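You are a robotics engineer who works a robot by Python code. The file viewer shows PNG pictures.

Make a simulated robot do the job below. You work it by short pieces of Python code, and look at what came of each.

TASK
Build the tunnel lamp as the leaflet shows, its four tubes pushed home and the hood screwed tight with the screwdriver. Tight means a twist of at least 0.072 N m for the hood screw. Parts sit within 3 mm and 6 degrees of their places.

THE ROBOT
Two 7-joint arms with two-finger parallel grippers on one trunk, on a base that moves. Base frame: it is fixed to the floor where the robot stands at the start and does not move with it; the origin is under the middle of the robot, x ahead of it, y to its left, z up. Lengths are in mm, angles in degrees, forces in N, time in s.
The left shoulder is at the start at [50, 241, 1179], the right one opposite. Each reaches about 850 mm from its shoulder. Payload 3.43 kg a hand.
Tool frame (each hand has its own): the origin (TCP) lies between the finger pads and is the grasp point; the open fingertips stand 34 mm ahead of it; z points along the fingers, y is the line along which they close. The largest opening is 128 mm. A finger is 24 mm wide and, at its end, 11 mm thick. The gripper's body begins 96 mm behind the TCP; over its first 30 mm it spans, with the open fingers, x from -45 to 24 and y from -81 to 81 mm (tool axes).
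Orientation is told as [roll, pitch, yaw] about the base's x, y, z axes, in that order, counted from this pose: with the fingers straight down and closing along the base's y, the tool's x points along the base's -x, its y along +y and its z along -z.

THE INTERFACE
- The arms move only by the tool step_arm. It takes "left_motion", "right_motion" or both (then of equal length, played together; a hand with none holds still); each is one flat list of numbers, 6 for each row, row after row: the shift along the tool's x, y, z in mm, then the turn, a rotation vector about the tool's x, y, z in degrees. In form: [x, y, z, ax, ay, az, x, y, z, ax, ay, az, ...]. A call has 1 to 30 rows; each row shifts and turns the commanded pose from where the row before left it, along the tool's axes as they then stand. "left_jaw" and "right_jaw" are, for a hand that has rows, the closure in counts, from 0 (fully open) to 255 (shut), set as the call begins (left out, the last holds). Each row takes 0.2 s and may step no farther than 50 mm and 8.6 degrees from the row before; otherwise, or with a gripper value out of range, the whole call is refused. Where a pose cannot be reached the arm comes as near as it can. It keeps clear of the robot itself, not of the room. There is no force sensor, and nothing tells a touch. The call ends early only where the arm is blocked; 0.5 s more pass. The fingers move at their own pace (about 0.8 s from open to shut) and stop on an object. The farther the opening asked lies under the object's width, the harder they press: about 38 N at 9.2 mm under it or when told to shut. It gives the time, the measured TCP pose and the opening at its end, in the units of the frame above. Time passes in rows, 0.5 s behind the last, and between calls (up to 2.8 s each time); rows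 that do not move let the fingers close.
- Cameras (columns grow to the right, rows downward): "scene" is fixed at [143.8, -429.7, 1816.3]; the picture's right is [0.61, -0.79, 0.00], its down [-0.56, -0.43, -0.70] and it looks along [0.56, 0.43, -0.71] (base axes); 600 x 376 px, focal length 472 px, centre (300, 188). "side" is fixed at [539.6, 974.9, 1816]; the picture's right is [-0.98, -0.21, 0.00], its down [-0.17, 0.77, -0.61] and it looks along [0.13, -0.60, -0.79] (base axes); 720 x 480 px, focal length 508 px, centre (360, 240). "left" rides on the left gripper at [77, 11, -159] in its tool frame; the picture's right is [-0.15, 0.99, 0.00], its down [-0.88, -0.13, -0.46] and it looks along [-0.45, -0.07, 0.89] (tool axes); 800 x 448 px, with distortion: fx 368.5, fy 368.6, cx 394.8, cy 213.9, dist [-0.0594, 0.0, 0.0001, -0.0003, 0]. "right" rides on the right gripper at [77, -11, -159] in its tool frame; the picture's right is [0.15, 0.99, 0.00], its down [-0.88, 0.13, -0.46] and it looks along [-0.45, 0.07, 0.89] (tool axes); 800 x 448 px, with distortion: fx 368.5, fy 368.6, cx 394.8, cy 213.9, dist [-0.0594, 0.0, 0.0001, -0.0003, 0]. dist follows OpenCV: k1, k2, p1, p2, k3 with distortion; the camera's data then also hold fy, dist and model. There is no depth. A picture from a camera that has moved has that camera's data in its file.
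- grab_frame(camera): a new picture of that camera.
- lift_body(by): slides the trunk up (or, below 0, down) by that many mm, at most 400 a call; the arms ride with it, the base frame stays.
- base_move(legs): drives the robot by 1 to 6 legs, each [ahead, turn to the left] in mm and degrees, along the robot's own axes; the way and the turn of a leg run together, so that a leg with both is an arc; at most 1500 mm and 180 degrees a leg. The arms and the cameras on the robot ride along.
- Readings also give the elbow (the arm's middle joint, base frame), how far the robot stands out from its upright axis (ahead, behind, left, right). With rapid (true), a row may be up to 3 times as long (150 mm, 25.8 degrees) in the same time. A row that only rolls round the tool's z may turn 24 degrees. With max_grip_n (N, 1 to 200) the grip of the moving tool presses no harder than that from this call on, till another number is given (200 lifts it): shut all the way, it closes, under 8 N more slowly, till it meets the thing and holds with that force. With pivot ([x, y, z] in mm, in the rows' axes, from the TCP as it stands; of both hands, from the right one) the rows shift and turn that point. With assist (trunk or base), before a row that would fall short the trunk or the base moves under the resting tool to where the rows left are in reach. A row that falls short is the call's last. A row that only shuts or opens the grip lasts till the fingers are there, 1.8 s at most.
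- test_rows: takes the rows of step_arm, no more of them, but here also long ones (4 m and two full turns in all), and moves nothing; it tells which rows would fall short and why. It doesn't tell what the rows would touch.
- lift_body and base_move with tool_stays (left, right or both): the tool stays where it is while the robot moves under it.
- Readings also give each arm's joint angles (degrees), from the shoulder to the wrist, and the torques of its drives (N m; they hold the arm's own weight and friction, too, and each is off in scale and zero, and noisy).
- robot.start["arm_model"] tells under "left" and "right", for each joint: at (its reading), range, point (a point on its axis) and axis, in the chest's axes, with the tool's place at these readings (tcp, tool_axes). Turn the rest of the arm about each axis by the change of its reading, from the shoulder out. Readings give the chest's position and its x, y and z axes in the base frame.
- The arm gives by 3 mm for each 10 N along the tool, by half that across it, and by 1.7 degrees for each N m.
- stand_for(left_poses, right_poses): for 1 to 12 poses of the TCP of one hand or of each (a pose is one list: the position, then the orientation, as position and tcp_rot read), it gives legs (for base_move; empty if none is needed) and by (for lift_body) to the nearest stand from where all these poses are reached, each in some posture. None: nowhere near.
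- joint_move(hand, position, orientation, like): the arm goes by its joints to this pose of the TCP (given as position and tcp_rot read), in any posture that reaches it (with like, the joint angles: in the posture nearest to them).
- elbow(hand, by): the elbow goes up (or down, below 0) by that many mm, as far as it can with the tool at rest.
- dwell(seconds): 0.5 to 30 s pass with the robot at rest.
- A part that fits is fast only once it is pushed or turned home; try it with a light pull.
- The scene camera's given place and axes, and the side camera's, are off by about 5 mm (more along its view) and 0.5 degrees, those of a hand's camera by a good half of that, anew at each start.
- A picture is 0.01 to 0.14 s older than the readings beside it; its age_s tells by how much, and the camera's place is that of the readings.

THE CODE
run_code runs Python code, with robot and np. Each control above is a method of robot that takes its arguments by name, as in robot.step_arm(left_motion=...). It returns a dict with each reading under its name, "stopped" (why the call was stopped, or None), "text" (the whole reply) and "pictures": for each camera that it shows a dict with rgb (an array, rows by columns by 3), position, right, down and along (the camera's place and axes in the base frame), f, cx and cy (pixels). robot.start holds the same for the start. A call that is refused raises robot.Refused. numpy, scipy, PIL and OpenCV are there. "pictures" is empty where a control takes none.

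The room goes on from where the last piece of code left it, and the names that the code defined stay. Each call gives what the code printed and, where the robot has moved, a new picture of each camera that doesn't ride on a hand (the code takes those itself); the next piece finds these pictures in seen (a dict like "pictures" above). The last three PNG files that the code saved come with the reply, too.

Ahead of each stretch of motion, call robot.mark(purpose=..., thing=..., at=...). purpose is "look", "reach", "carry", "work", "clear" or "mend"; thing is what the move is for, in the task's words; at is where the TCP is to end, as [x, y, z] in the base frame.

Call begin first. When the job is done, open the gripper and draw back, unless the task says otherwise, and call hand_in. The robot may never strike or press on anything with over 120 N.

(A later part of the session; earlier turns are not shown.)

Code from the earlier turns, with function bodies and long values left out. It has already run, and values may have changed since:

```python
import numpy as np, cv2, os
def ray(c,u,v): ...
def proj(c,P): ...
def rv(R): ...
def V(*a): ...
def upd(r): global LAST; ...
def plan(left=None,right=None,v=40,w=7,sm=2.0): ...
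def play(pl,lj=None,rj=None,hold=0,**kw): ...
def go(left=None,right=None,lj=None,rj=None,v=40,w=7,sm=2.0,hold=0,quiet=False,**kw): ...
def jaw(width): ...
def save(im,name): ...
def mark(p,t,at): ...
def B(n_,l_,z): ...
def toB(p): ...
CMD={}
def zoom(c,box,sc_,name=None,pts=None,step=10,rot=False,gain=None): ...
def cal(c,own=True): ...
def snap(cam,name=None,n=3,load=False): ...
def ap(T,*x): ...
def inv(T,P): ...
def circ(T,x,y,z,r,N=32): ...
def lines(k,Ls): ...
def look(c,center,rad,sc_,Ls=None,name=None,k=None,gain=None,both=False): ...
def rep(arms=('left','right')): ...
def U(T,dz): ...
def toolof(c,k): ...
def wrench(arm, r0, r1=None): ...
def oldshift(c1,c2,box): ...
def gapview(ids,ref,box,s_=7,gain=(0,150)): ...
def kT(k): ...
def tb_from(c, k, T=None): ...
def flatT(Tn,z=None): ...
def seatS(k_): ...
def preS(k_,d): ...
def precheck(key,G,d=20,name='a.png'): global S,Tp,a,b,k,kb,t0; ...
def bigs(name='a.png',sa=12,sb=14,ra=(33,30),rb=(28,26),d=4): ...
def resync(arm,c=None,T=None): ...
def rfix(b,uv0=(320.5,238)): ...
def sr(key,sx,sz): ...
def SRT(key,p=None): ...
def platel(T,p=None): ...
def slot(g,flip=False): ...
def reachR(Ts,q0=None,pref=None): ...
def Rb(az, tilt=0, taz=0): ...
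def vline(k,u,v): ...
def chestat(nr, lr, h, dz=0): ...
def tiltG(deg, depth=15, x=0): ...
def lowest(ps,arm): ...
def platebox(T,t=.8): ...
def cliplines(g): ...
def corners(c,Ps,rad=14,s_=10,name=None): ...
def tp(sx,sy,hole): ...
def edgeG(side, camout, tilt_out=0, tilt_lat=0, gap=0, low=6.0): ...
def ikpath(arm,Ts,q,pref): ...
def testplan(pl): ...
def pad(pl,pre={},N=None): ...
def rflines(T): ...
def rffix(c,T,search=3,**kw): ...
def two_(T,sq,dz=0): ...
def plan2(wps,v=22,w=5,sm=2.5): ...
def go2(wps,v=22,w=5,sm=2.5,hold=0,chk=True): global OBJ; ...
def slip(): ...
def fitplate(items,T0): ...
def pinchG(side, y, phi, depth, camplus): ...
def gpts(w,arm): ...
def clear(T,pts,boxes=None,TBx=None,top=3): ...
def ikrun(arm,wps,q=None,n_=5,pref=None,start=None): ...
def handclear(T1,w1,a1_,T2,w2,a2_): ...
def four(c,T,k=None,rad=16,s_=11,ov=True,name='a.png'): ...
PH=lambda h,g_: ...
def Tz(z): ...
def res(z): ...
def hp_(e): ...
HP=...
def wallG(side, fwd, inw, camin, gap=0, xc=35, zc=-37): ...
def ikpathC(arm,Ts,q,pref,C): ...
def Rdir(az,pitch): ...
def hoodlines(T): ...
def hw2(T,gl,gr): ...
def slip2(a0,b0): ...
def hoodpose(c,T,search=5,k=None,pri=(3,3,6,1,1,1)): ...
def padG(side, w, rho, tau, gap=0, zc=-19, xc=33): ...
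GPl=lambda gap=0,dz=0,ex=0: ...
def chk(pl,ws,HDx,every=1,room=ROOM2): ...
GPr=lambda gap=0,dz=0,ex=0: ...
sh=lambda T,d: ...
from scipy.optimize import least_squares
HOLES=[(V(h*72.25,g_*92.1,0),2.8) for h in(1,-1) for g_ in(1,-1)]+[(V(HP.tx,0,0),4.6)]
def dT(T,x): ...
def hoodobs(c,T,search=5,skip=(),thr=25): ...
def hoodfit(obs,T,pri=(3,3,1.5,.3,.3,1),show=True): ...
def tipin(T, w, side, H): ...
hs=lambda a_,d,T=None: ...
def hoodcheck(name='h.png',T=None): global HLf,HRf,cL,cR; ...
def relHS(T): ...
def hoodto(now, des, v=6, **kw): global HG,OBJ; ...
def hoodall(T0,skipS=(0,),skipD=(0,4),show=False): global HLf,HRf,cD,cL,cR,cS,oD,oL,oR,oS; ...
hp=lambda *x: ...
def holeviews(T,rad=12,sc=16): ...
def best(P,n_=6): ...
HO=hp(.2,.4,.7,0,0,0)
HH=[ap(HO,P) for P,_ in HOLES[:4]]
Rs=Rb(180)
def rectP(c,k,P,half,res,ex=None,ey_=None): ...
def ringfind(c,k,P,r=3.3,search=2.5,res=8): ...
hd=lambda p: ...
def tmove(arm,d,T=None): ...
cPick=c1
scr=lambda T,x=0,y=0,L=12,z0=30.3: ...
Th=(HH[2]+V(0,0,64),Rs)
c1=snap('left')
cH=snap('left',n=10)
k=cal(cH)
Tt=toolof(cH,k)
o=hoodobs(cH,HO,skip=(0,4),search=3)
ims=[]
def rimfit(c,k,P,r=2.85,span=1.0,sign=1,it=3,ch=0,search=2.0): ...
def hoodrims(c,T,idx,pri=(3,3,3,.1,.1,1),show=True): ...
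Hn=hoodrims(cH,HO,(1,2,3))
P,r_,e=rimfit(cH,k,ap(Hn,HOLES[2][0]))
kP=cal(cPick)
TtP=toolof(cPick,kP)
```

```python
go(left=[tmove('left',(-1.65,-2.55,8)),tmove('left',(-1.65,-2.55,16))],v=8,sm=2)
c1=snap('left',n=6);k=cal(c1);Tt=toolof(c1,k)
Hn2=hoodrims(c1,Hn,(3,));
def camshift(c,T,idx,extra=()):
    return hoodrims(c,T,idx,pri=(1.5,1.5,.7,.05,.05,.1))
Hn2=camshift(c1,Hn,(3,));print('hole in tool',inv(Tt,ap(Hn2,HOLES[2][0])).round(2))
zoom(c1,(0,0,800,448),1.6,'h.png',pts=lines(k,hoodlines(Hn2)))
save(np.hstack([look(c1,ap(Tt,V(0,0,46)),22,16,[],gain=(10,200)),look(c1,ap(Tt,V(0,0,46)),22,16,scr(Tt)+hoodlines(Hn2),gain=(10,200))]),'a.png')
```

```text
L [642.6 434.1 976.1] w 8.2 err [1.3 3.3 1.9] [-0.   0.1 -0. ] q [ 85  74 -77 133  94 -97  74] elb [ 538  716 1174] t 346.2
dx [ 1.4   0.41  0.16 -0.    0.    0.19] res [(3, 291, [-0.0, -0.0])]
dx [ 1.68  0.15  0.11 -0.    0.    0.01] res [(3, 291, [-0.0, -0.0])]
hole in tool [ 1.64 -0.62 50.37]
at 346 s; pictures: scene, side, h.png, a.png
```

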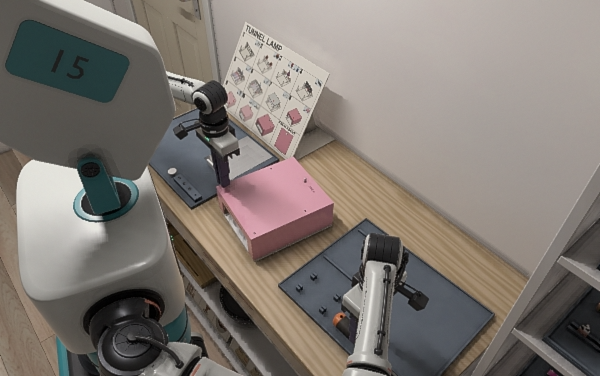

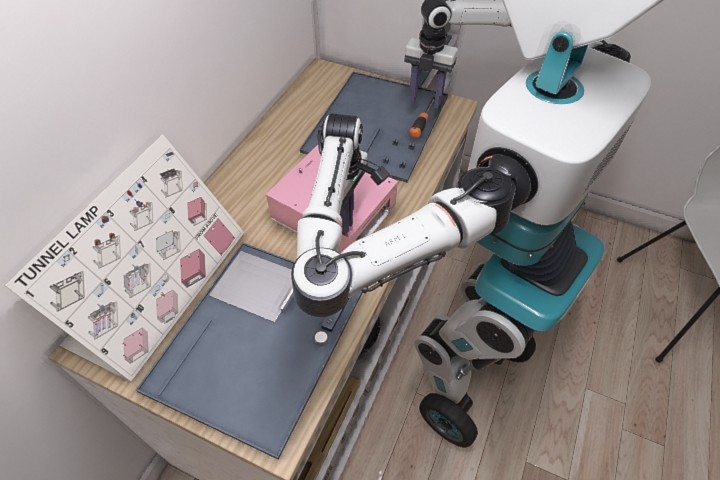

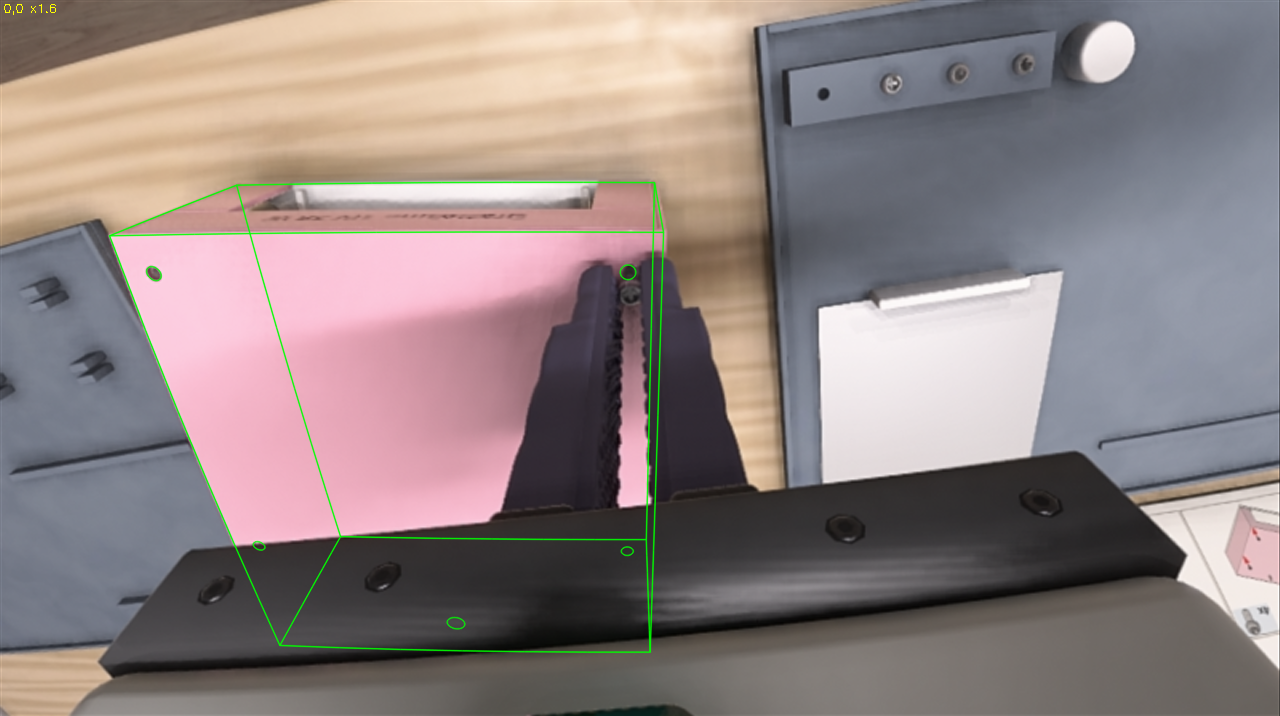

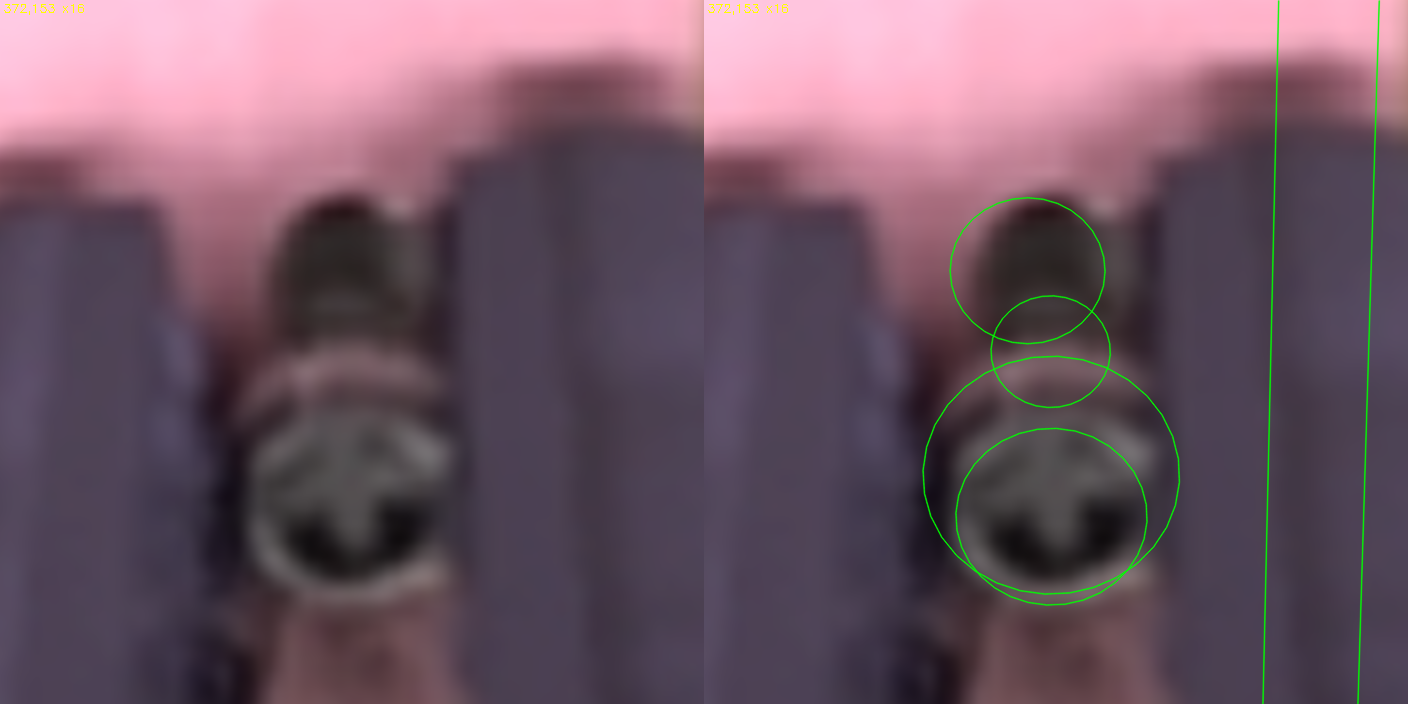

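```python
def handmask(k,Tt,w,P,extra=None):
    # True where the sight line to P is clear of the hand's own fingers and body
    o=inv(Tt,V(*k['position']));p=inv(Tt,P);ts=np.linspace(.08,.99,90)[:,None];X=o+(p-o)*ts
    fin=(abs(X[:,0])<15)&(abs(X[:,1])<w/2+np.where(X[:,2]<14,24,14))&(X[:,2]<37)&(X[:,2]>-100)
    if w>25: fin&=abs(X[:,1])>w/2-4
    body=(X[:,0]<27)&(X[:,0]>-48)&(abs(X[:,1])<84)&(X[:,2]<-92)
    ex=extra(X) if extra else False
    uv=proj(k,P)[0];return not(fin|body|ex).any() and 8<uv[0]<792 and 8<uv[1]<440 and (P-V(*k['position']))@V(*k['along'])>40
EDG={'F':(V(HP.x0,-HP.hw,0),V(HP.x0,HP.hw,0),V(-1,0,0)),'B':(V(HP.x1,-HP.hw,0),V(HP.x1,HP.hw,0),V(1,0,0)),'L':(V(HP.x0,HP.hw,0),V(HP.x1,HP.hw,0),V(0,1,0)),'R':(V(HP.x0,-HP.hw,0),V(HP.x1,-HP.hw,0),V(0,-1,0))}
def edgeobs(c,T,w,span=3,extra=None,k=None):
    k=k or cal(c);Tt=toolof(c,k) if c['rgb'].shape[1]==800 else None;rgb=c['rgb'].astype(np.float32);G=rgb[...,0]*.6+rgb[...,2]*.6-rgb[...,1]*.3;out=[]
    for nm,(a,b,nv) in EDG.items():
        for t in np.linspace(.03,.97,24):
            P=a+(b-a)*t;dirv=(b-a)/np.linalg.norm(b-a)
            if not all(handmask(k,Tt,w,ap(T,P+nv*s_+dirv*d_),extra) for s_,d_ in((-3,-3),(3,3),(-3,3),(3,-3))): continue
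            ss=np.arange(-span,span+.01,.05);pts=np.array([P+nv*s_+dirv*d_ for d_ in np.linspace(-3,3,7) for s_ in ss]);uv=proj(k,T[0]+pts@T[1].T).reshape(7,-1,2).astype(np.float32)
            pr=cv2.remap(G,uv[...,0],uv[...,1],cv2.INTER_CUBIC).mean(0);D=-cv2.GaussianBlur(np.gradient(pr)[None],(11,1),2.5)[0];i=D.argmax()
            if D[i]>.5 and 3<i<len(ss)-4: out.append((nm,proj(k,ap(T,P+nv*ss[i]))[0]))
    return out
def camfix(c,T,idx,w,bias=None,pri=(3,3,3,.06,.06,.25),show=True,extra=None,span=3):
    # the hood's pose as this picture's camera sees it, from hole rims and top edges
    k=cal(c);ob=[]
    for i in idx:
        P,r_,e=rimfit(c,k,ap(T,HOLES[i][0]));ob.append((HOLES[i][0],proj(k,P)[0],i))
    eo=edgeobs(c,T,w,span,extra);er=[(nm,*ray(k,*uv)) for nm,uv in eo];bias=bias or EB
    def eres(Tn):
        out=[]
        for nm,o,d in er:
            o_=inv(Tn,o);d_=Tn[1].T@d;p=o_-d_*o_[2]/d_[2];out.append((p-EDG[nm][0])@EDG[nm][2]-bias[nm])
        return np.array(out)
    def res(x):
        Tn=dT(T,x);return np.r_[np.concatenate([(proj(k,ap(Tn,P))[0]-uv)/.2 for P,uv,_ in ob]+[np.zeros(0)]),eres(Tn)/.45,x/np.array(pri)]
    s=least_squares(res,np.zeros(6),loss='soft_l1');Tn=dT(T,s.x);e=eres(Tn);nms=np.array([x[0] for x in er])
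    eb={nm:round(float(np.median(e[nms==nm])),2) for nm in set(nms)}
    if show: print('dx',s.x.round(2),[(i,(proj(k,ap(Tn,P))[0]-uv).round(1).tolist()) for P,uv,i in ob],{str(nm):(int((nms==nm).sum()),v_,round(float(np.std(e[nms==nm])),2)) for nm,v_ in eb.items()})
    return Tn,{nm:bias[nm]+eb.get(nm,0) for nm in bias}
EB=dict(F=0,B=0,L=0,R=0)
Ha,eb=camfix(cH,Hn,(1,2,3),8.2);print(eb,inv(toolof(cH,cal(cH)),ap(Ha,HOLES[2][0])).round(2))
Ha,eb=camfix(cH,Ha,(1,2,3),8.2,eb);print(eb,inv(toolof(cH,cal(cH)),ap(Ha,HOLES[2][0])).round(2))
Hb,_=camfix(c1,Hn2,(3,),8.2,eb);print(inv(Tt,ap(Hb,HOLES[2][0])).round(2))
save(np.hstack([look(c1,ap(Tt,V(0,0,46)),22,16,[],gain=(10,200)),look(c1,ap(Tt,V(0,0,46)),22,16,scr(Tt)+hoodlines(Hb),gain=(10,200))]),'a.png')
```

```text
dx [-0.44  0.13  0.3  -0.    0.    0.04] [(1, [-0.0, 0.1]), (2, [-0.0, -0.5]), (3, [-0.3, -0.6])] {'R': (14, 0.1, 0.05), 'F': (24, 0.13, 0.11)}
{'F': 0.13, 'B': 0, 'L': 0, 'R': 0.1} [-1.16 -2.34 64.63]
dx [ 0.13 -0.02 -0.09 -0.    0.   -0.01] [(1, [0.0, 0.1]), (2, [-0.0, -0.3]), (3, [-0.2, -0.5])] {'R': (14, 0.07, 0.06), 'F': (24, 0.1, 0.11)}
{'F': 0.23, 'B': 0, 'L': 0, 'R': 0.17} [-1.31 -2.36 64.72]
dx [-0.91  1.88  2.05 -0.01 -0.01  0.06] [(3, [-0.0, -0.1])] {'R': (13, 0.01, 0.05), 'F': (24, 0.03, 0.07)}
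[ 2.36  1.31 48.34]
at 346 s; pictures: a.png
```

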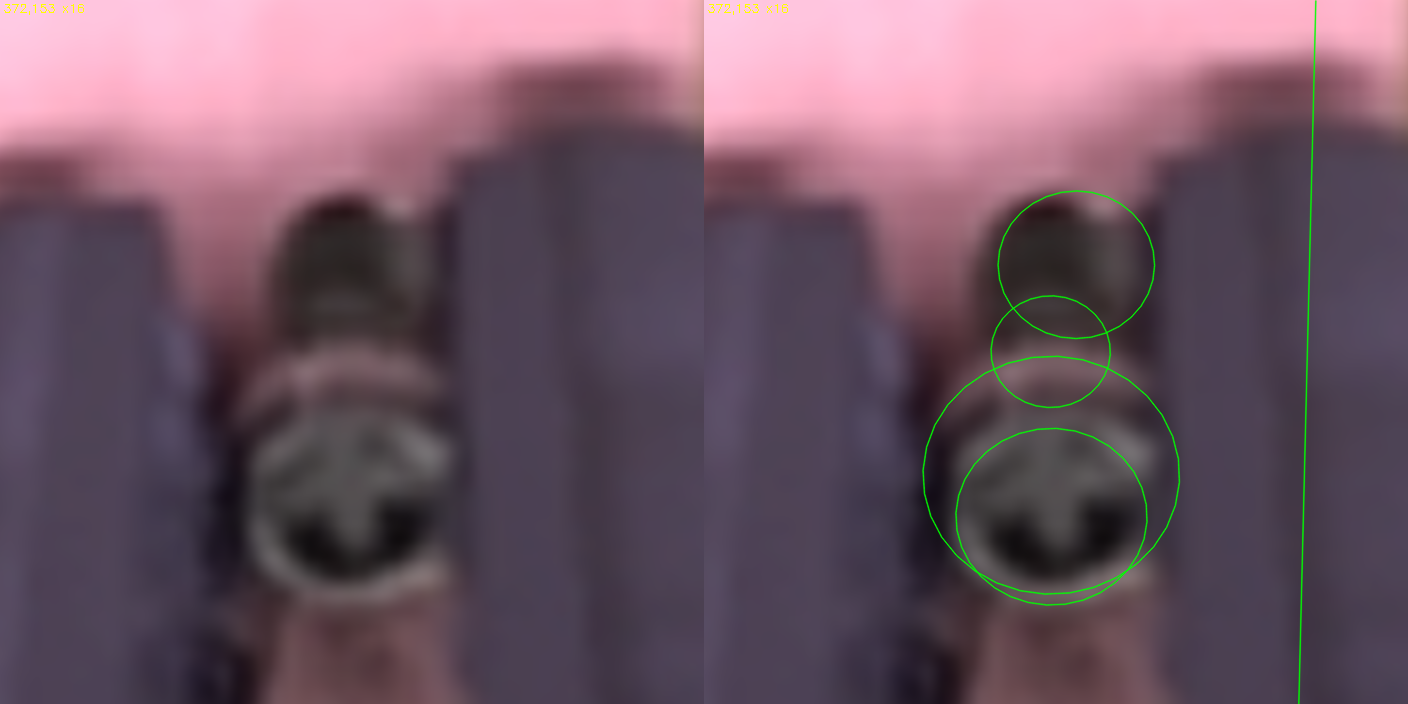

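```python
def handmask(k,Tt,w,P,extra=None):
    o=inv(Tt,V(*k['position']));p=inv(Tt,P);ts=np.linspace(.05,.995,140)[:,None];X=o+(p-o)*ts
    fin=(abs(X[:,0])<13.5)&(abs(X[:,1])<w/2+np.where(X[:,2]<14,23,13))&(X[:,2]<35.5)&(X[:,2]>-100)
    if w>25: fin&=abs(X[:,1])>w/2-3
    body=(X[:,0]<26)&(X[:,0]>-48)&(abs(X[:,1])<84)&(X[:,2]<-94)
    ex=extra(X) if extra else False
    uv=proj(k,P)[0];return not(fin|body|ex).any() and 5<uv[0]<795 and 5<uv[1]<443 and (P-V(*k['position']))@V(*k['along'])>40
def edgeobs(c,T,w,span=3,extra=None,k=None):
    k=k or cal(c);Tt=toolof(c,k);rgb=c['rgb'].astype(np.float32);G=rgb[...,0]*.6+rgb[...,2]*.6-rgb[...,1]*.3;out=[]
    for nm,(a,b,nv) in EDG.items():
        Ln=np.linalg.norm(b-a);dirv=(b-a)/Ln;got=[]
        for t in np.r_[2.5,4,5.5,7,np.arange(10,Ln-9,6),Ln-7,Ln-5.5,Ln-4,Ln-2.5]:
            P=a+dirv*t
            if not all(handmask(k,Tt,w,ap(T,P+nv*s_+dirv*d_),extra) for s_,d_ in((-2.5,-1),(2.5,1),(-2.5,1),(2.5,-1))): continue
            ss=np.arange(-span,span+.01,.05);pts=(P+nv*ss[None,:,None]+dirv*np.linspace(-1,1,5)[:,None,None]).reshape(-1,3);uv=proj(k,T[0]+pts@T[1].T).reshape(5,-1,2).astype(np.float32)
            pr=cv2.remap(G,uv[...,0],uv[...,1],cv2.INTER_CUBIC).mean(0);D=-cv2.GaussianBlur(np.gradient(pr)[None],(15,1),3.5)[0];i=D.argmax()
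            if D[i]>.5 and 3<i<len(ss)-4: got.append((nm,proj(k,ap(T,P+nv*ss[i]))[0]))
        if len(got)>14: got=[got[j] for j in np.linspace(0,len(got)-1,14).round().astype(int)]
        out+=got
    return out
EB=dict(F=.3,B=0,L=0,R=.2)
Ha=Hn
for _ in range(3): Ha,eb=camfix(cH,Ha,(1,2,3),8.2,EB if _==0 else eb);print(eb,inv(toolof(cH,cal(cH)),ap(Ha,HOLES[2][0])).round(2))
Hb,_=camfix(c1,Hn2,(3,),8.2,eb);print(inv(Tt,ap(Hb,HOLES[2][0])).round(2))
Hb,_=camfix(c1,Hb,(3,),8.2,eb);print(inv(Tt,ap(Hb,HOLES[2][0])).round(2))
save(np.hstack([look(c1,ap(Tt,V(0,0,46)),35,10,[],gain=(10,255)),look(c1,ap(Tt,V(0,0,46)),35,10,scr(Tt)+hoodlines(Hb),gain=(10,255))]),'a.png')
```

```text
dx [-0.14  0.11  0.15 -0.    0.01  0.01] [(1, [0.1, 0.2]), (2, [0.0, -0.1]), (3, [-0.1, -0.4])] {'L': (3, 0.24, 0.04), 'R': (14, 0.01, 0.06), 'F': (14, 0.12, 0.11)}
{'F': 0.42, 'B': 0, 'L': 0.24, 'R': 0.21000000000000002} [-1.5  -2.38 64.76]
dx [ 0.09 -0.05 -0.09 -0.01  0.01  0.  ] [(1, [0.1, 0.2]), (2, [-0.1, -0.0]), (3, [-0.1, -0.2])] {'L': (4, 0.05, 0.07), 'R': (14, 0.02, 0.05), 'F': (14, 0.08, 0.11)}
{'F': 0.5, 'B': 0, 'L': 0.29, 'R': 0.23} [-1.58 -2.45 64.85]
dx [ 0.05 -0.01 -0.05 -0.01  0.01  0.  ] [(1, [0.2, 0.2]), (2, [-0.1, 0.0]), (3, [-0.0, -0.2])] {'L': (4, 0.0, 0.06), 'R': (14, 0.0, 0.04), 'F': (14, 0.01, 0.1)}
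{'F': 0.51, 'B': 0, 'L': 0.29, 'R': 0.23} [-1.62 -2.47 64.9 ]
dx [-0.38  0.89  0.97 -0.   -0.    0.03] [(3, [0.0, 0.0])] {'L': (2, 0.03, 0.02), 'R': (14, 0.0, 0.04), 'F': (14, -0.02, 0.07)}
[ 1.94  0.28 49.41]
dx [-0.03  0.04  0.06 -0.   -0.    0.01] [(3, [0.0, 0.0])] {'L': (3, 0.02, 0.02), 'R': (14, 0.0, 0.06), 'F': (14, -0.03, 0.07)}
[ 1.97  0.32 49.35]
at 346 s; pictures: a.png
```

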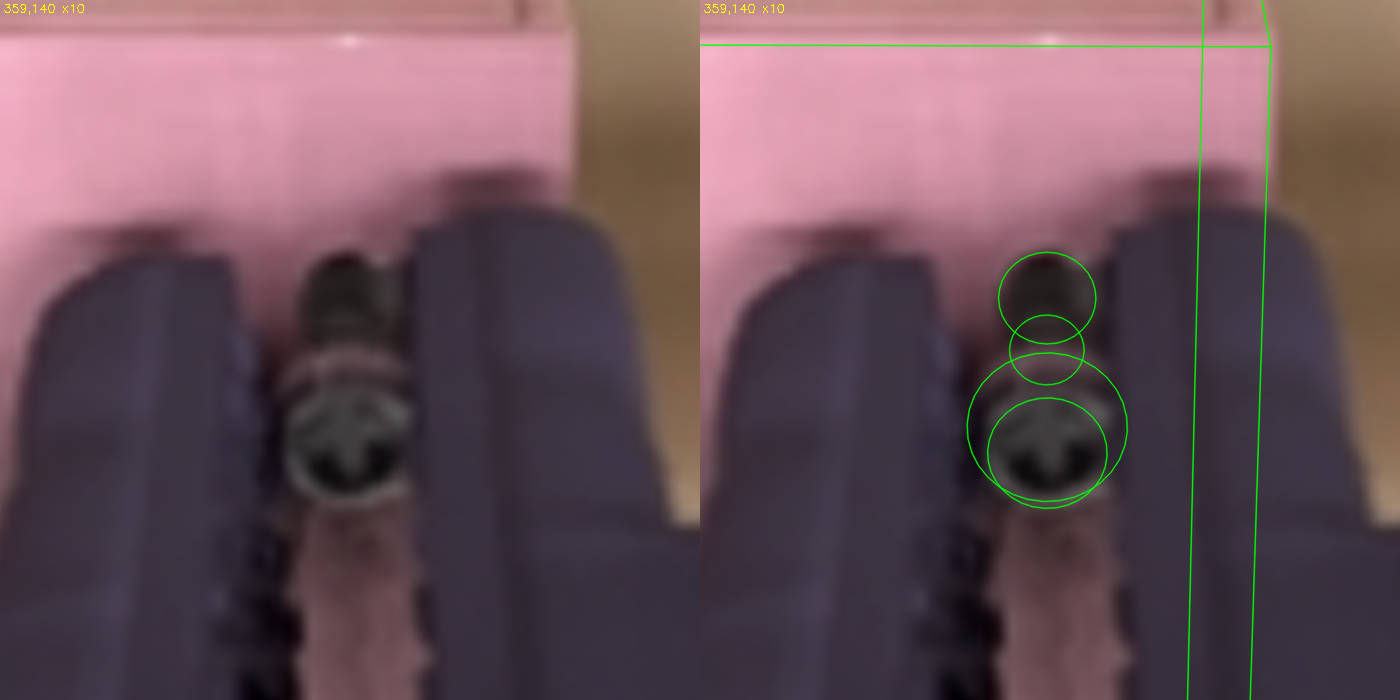

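```python
EB=dict(F=.51,B=.3,L=.29,R=.23)
def holeintool(i,idx,T,w=8.2,show=True,n=4,extra=None):
    global c1,Hb,Tt
    c1=snap('left',n=n);Tt=toolof(c1,cal(c1));Hb,_=camfix(c1,T,idx,w,show=False,extra=extra);Hb,_=camfix(c1,Hb,idx,w,show=show,extra=extra,span=1.5);h=inv(Tt,ap(Hb,HOLES[i][0]));print('hole in tool',h.round(2),'tilt',rv(Tt[1].T@Hb[1]@np.diag([-1.,1,-1])).round(2)[:2]);return h
T1=tmove('left',(1.6,-.2,1.0));play({'left':[T1]*2});rep(('left',))
h=holeintool(2,(3,),HO)
```

```text
L [640.1 432.2 974.6] w 8.2 err [0.5 1.6 1.4] [-0.   0.1 -0. ] q [ 85  75 -77 134  94 -96  74] elb [ 540  713 1169] t 346.8
dx [ 0.03 -0.08 -0.09  0.    0.01 -0.01] [(3, [0.0, 0.0])] {'L': (1, 0.02, 0.0), 'R': (14, -0.01, 0.06), 'F': (14, -0.02, 0.08)}
hole in tool [ 0.68  0.52 47.81] tilt [-0.03 -0.02]
at 347 s; pictures: scene, side
```

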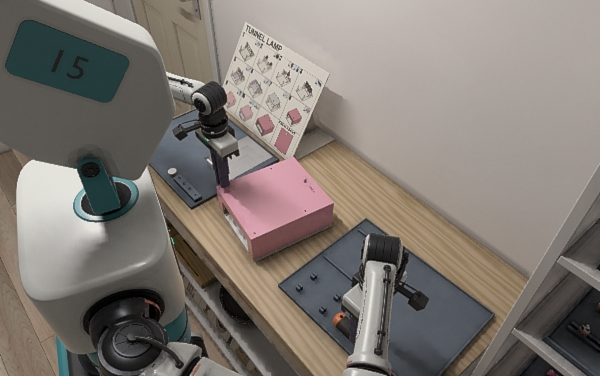

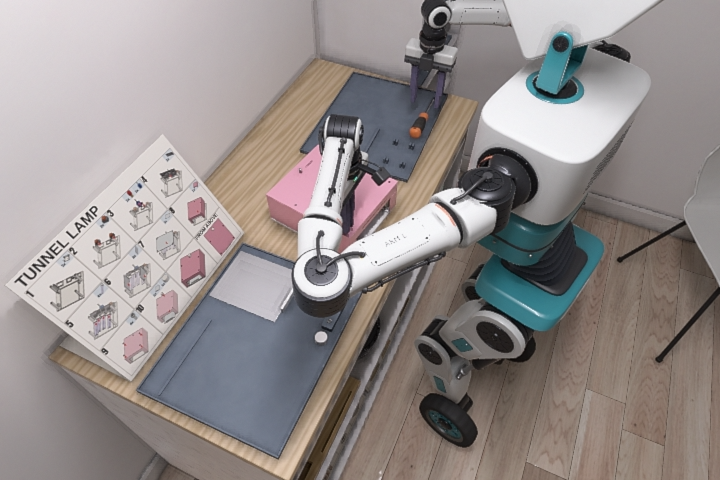

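```python
r0=LAST;cA=c1
T1=tmove('left',(.55,0,1));T2=tmove('left',(.55,0,3));T3=tmove('left',(.55,0,5.2));play({'left':[T1,T2,T3,T3]});rep(('left',));print(wrench('left',r0))
h=holeintool(2,(3,),HO)
print('head shift px',oldshift(cA,c1,(387,178,401,192)))
save(np.hstack([look(cA,ap(toolof(cA,cal(cA)),V(0,0,40)),22,16,[],gain=(10,200)),look(c1,ap(Tt,V(0,0,40)),22,16,[],gain=(10,200))]),'a.png')
```

```text
L [640.  430.9 968.5] w 8.2 err [0.9 0.2 0.5] [-0.   0.1 -0. ] q [ 84  74 -78 134  93 -96  74] elb [ 543  715 1172] t 347.7
[-0.1  -0.1   0.5   0.07  0.01  0.02]
dx [ 0.07 -0.25 -0.26  0.    0.01 -0.01] [(3, [0.0, 0.0])] {'R': (14, -0.02, 0.05), 'F': (14, -0.02, 0.08)}
hole in tool [ 0.24  1.09 42.82] tilt [-0.02 -0.05]
head shift px (array([-0.08, -0.03], dtype=float32), 0.96)
at 348 s; pictures: scene, side, a.png
```

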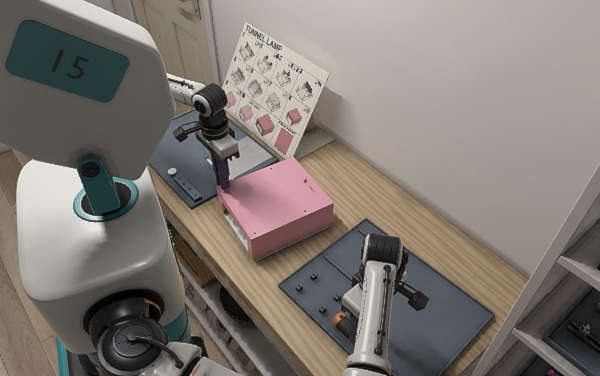

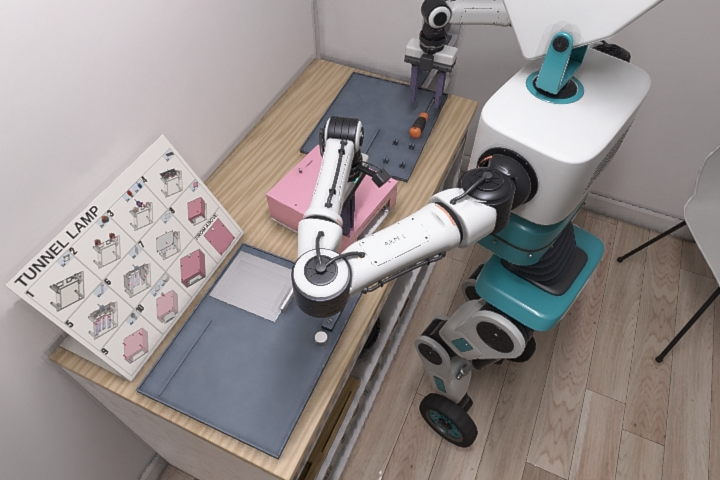

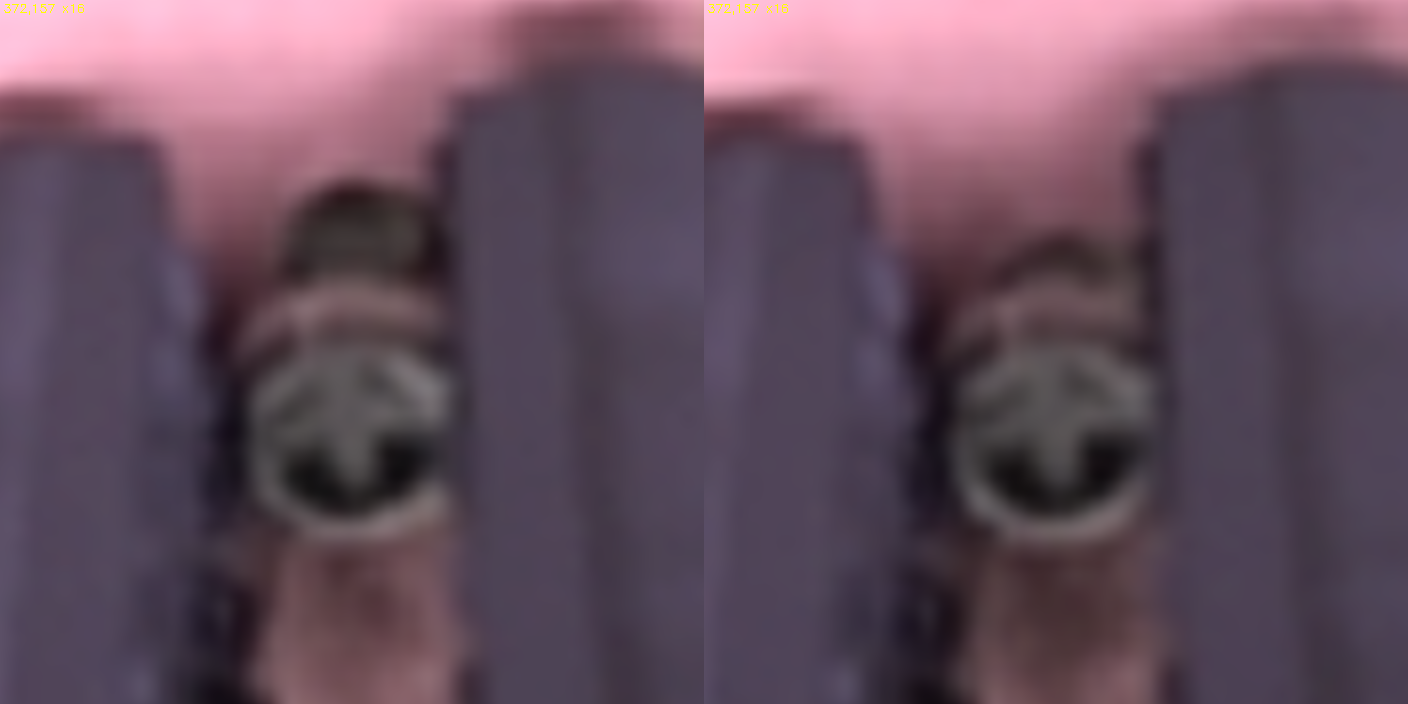

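```python
cA=c1
T1=tmove('left',(.1,.4,1));T2=tmove('left',(.1,.4,2));play({'left':[T1,T2,T2]});rep(('left',));print(wrench('left',r0))
h=holeintool(2,(3,),HO)
print('head shift px',oldshift(cA,c1,(387,178,401,192)))
save(np.hstack([look(cA,ap(toolof(cA,cal(cA)),V(0,0,40)),22,16,[],gain=(10,200)),look(c1,ap(Tt,V(0,0,40)),22,16,[],gain=(10,200))]),'a.png')
```

```text
L [638.1 431.7 967.4] w 8.2 err [-0.9  0.6  1.4] [-0.   0.1 -0. ] q [ 84  75 -78 134  93 -96  74] elb [ 539  714 1174] t 348.3
[ 0.5  -0.5  -0.4   0.1   0.08  0.01]
dx [ 0.07 -0.18 -0.19  0.    0.    0.  ] [(3, [0.1, -0.0])] {'R': (14, -0.02, 0.04), 'F': (14, -0.0, 0.13)}
hole in tool [ 0.15  0.71 40.98] tilt [-0.02 -0.02]
head shift px (array([-0.07, -0.02], dtype=float32), 0.96)
at 348 s; pictures: scene, side, a.png
```

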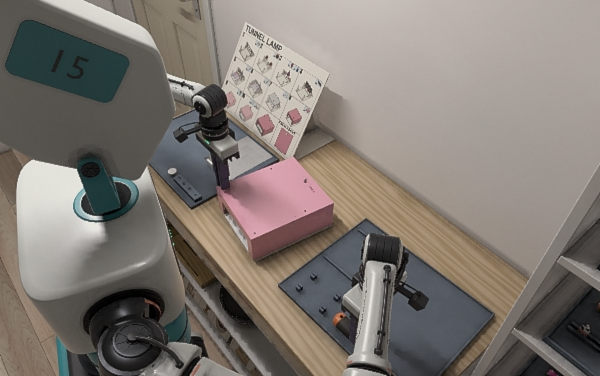

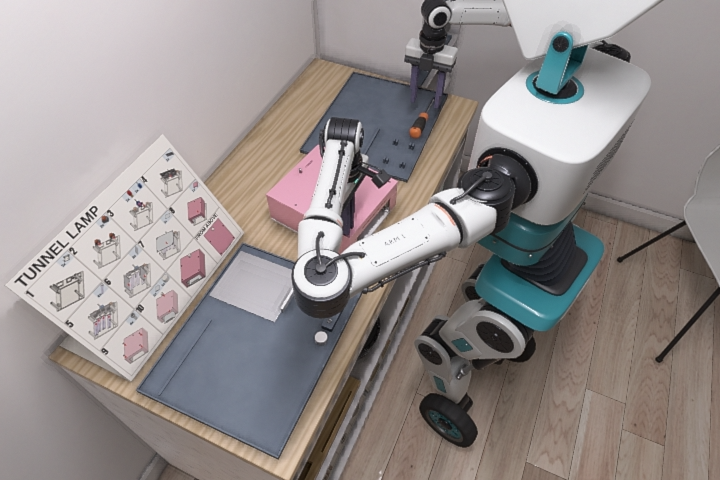

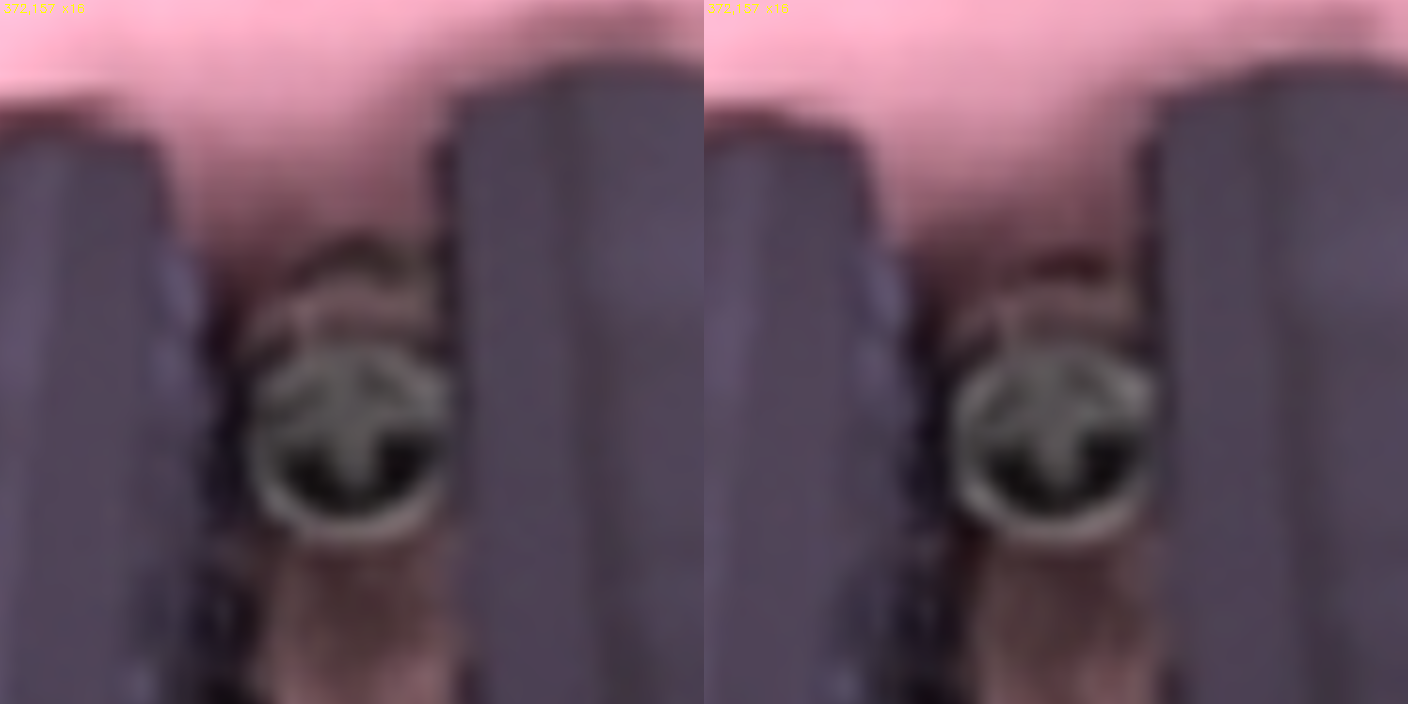

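```python
cA=c1
T1=tmove('left',(.1,.2,1.2));T2=tmove('left',(.1,.2,2.5));play({'left':[T1,T2,T2]});rep(('left',));print(wrench('left',r0))
h=holeintool(2,(3,),HO)
print('head shift px',oldshift(cA,c1,(387,178,401,192)))
save(np.hstack([look(cA,ap(toolof(cA,cal(cA)),V(0,0,40)),22,16,[],gain=(10,200)),look(c1,ap(Tt,V(0,0,40)),22,16,[],gain=(10,200))]),'a.png')
```

```text
L [641.1 433.2 966.1] w 8.2 err [2.3 1.9 2.6] [-0.   0.1 -0. ] q [ 83  75 -78 134  93 -95  74] elb [ 538  713 1172] t 349.0
[ 1.1  -0.2   0.1  -0.1   0.23 -0.06]
dx [-0.03  0.09  0.12  0.    0.   -0.02] [(3, [0.0, -0.1])] {'R': (14, -0.03, 0.04), 'F': (14, -0.02, 0.14)}
hole in tool [ 0.6   0.82 38.74] tilt [-0.    0.01]
head shift px (array([ 0.08, -0.02], dtype=float32), 0.92)
at 349 s; pictures: scene, side, a.png
```

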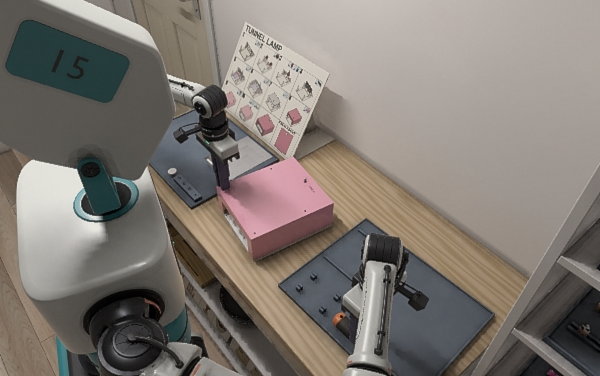

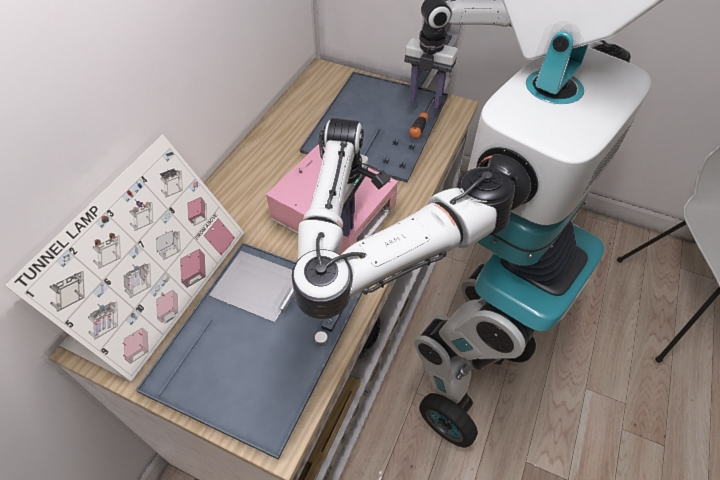

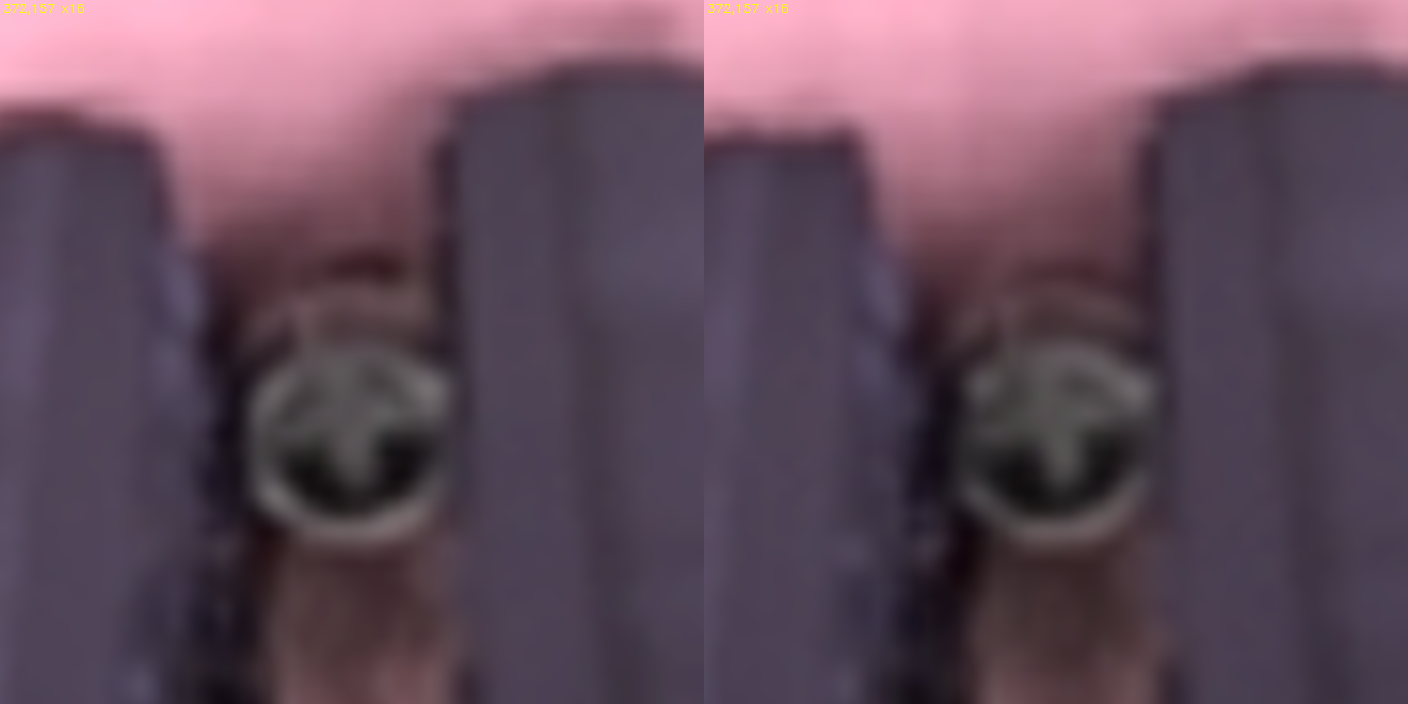

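```python
cA=c1
T1=tmove('left',(.25,.1,1.5));T2=tmove('left',(.25,.1,3.2));play({'left':[T1,T2,T2]});rep(('left',));print(wrench('left',r0))
h=holeintool(2,(3,),HO)
print('head shift px',oldshift(cA,c1,(387,178,401,192)))
save(np.hstack([look(cA,ap(toolof(cA,cal(cA)),V(0,0,40)),22,16,[],gain=(10,200)),look(c1,ap(Tt,V(0,0,40)),22,16,[],gain=(10,200))]),'a.png')
```

```text
L [641.  433.2 966. ] w 8.2 err [2.4 1.8 5.7] [-0.1 -0.3 -0. ] q [ 83  75 -78 134  92 -95  74] elb [ 538  714 1171] t 349.7
[ 1.1  -0.5   9.3   0.06  0.19 -0.02]
dx [ 0.01  0.04  0.06  0.    0.   -0.02] [(3, [0.0, -0.1])] {'R': (14, -0.02, 0.04), 'F': (14, 0.0, 0.13)}
hole in tool [ 0.57  0.72 38.8 ] tilt [-0.06  0.3 ]
head shift px (array([-0.08,  0.04], dtype=float32), 0.96)
at 350 s; pictures: scene, side, a.png
```

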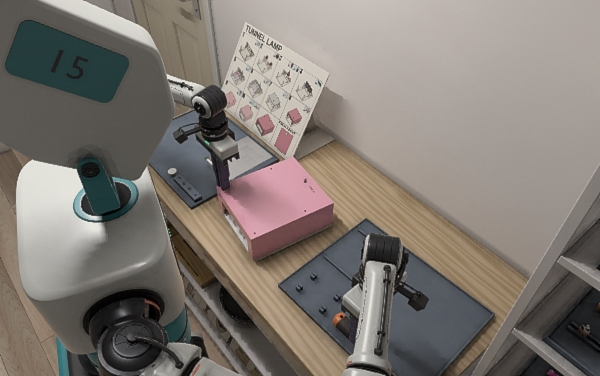

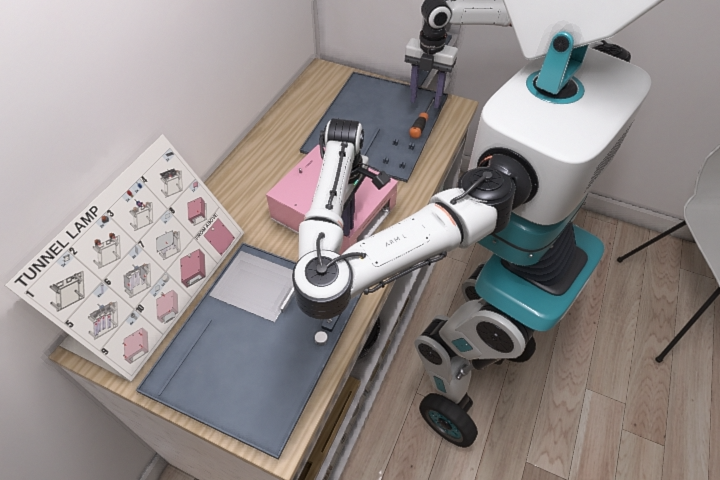

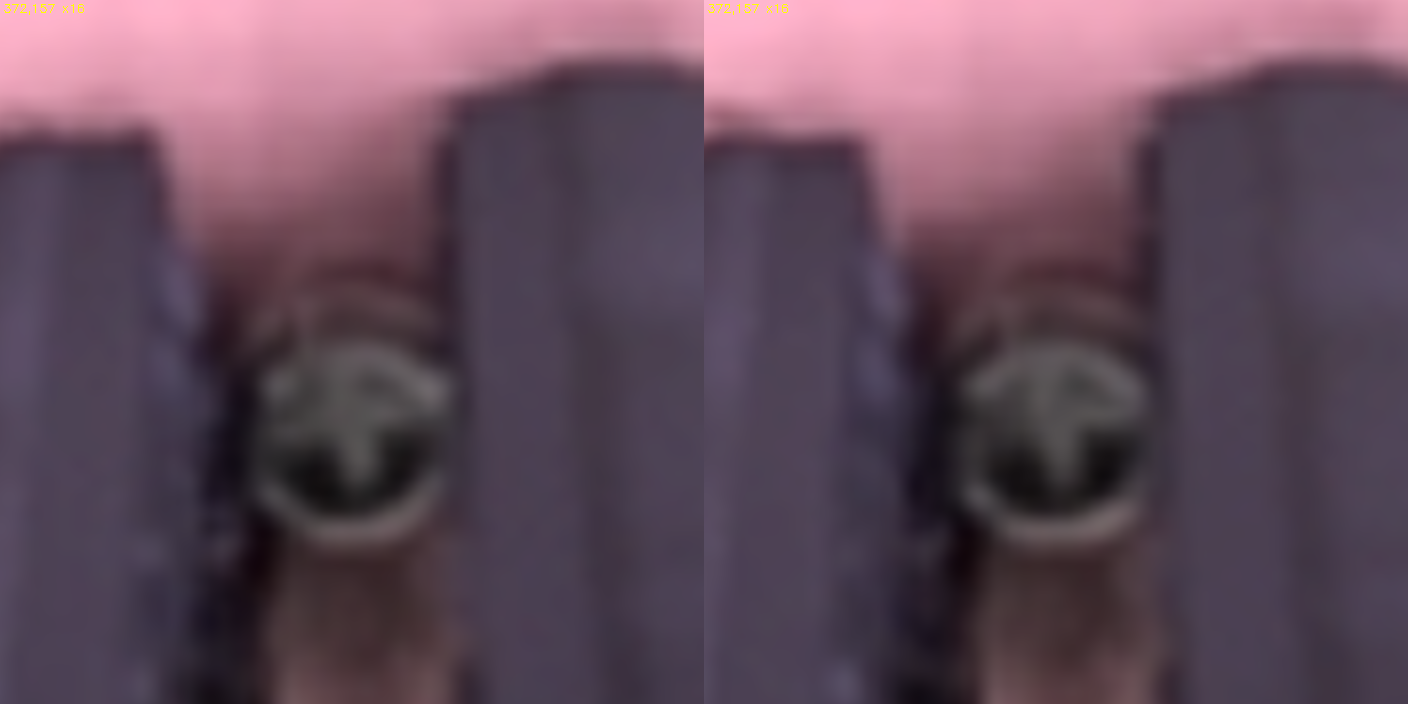

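```python
SET={2:(CMD['left'],ap(Tt,V(0,0,30.3)))}
SCRq=[B(595.25,526.95,854.65),B(594.55,556.98,854.65),B(593.75,587.02,854.65),B(593.03,617.12,854.65)]
def release_to(wps,v=32):
    T1=tmove('left',(0,0,-2.5));sv=CMD['left'];CMD['left']=T1
    pl=plan(left=[(U(T1,14)[0],T1[1],12)]+wps,v=v,w=7,sm=2);CMD['left']=sv
    pl['left']=[T1,T1]+pl['left'];play(pl,lj=jaw(16),max_grip_n=8);rep(('left',))
def screwhover(j):
    global c1,Tt
    c1=snap('left');k=cal(c1);Tt=toolof(c1,k)
    Q=[ringfind(c1,k,p,search=3.5)[0] for p in SCRq[j:]];E=[rimfit(c1,k,p-V(0,0,3.7),r=2.65,search=3)[0] for p in SCRq[:j]]
    # depth from the row's length
    pts=[e+V(0,0,0) for e in E]+Q;o=V(*k['position'])
    def res(x): return np.concatenate([(proj(k,(SCRq[i]-V(0,0,3.7*(i<j)))+x)[0]-proj(k,pts[i])[0])/.25 for i in range(4) if handmask(k,Tt,17,pts[i]) or i==j]+[(x-V(0,0,.7))/V(3,3,1)])
    s=least_squares(res,np.zeros(3),loss='soft_l1');P=SCRq[j]+s.x;h=inv(Tt,P);print('shift',toB(s.x).round(2),'res',(s.fun[:-3]*.25).round(1),'head in tool',h.round(2));return h
mark('reach','hood screw',SCRq[1]+V(0,0,31))
release_to([(HH[2]+B(-10,30,72),Rs),(SCRq[1]+B(4,-14,85),Rs),(SCRq[1]+V(0,0,62),Rs),(SCRq[1]+V(0,0,41),Rs,12)])
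h=screwhover(1)
cS=snap('scene')
save(np.hstack([look(c1,SCRq[1],40,8,[]),look(cS,HH[2],20,16,[])]),'a.png')
```

```text
L [595.9 559.  897.3] w 16.4 err [1.4 2.  1.6] [ 0.  -0.1 -0. ] q [ 74 105 -87 138  83 -78  49] elb [ 385  769 1194] t 352.6
shift [0.47 0.36 0.23] res [-0.1 -0.1  0.1  0.1] head in tool [ 0.67 -1.52 41.44]
at 353 s; pictures: scene, side, a.png
```

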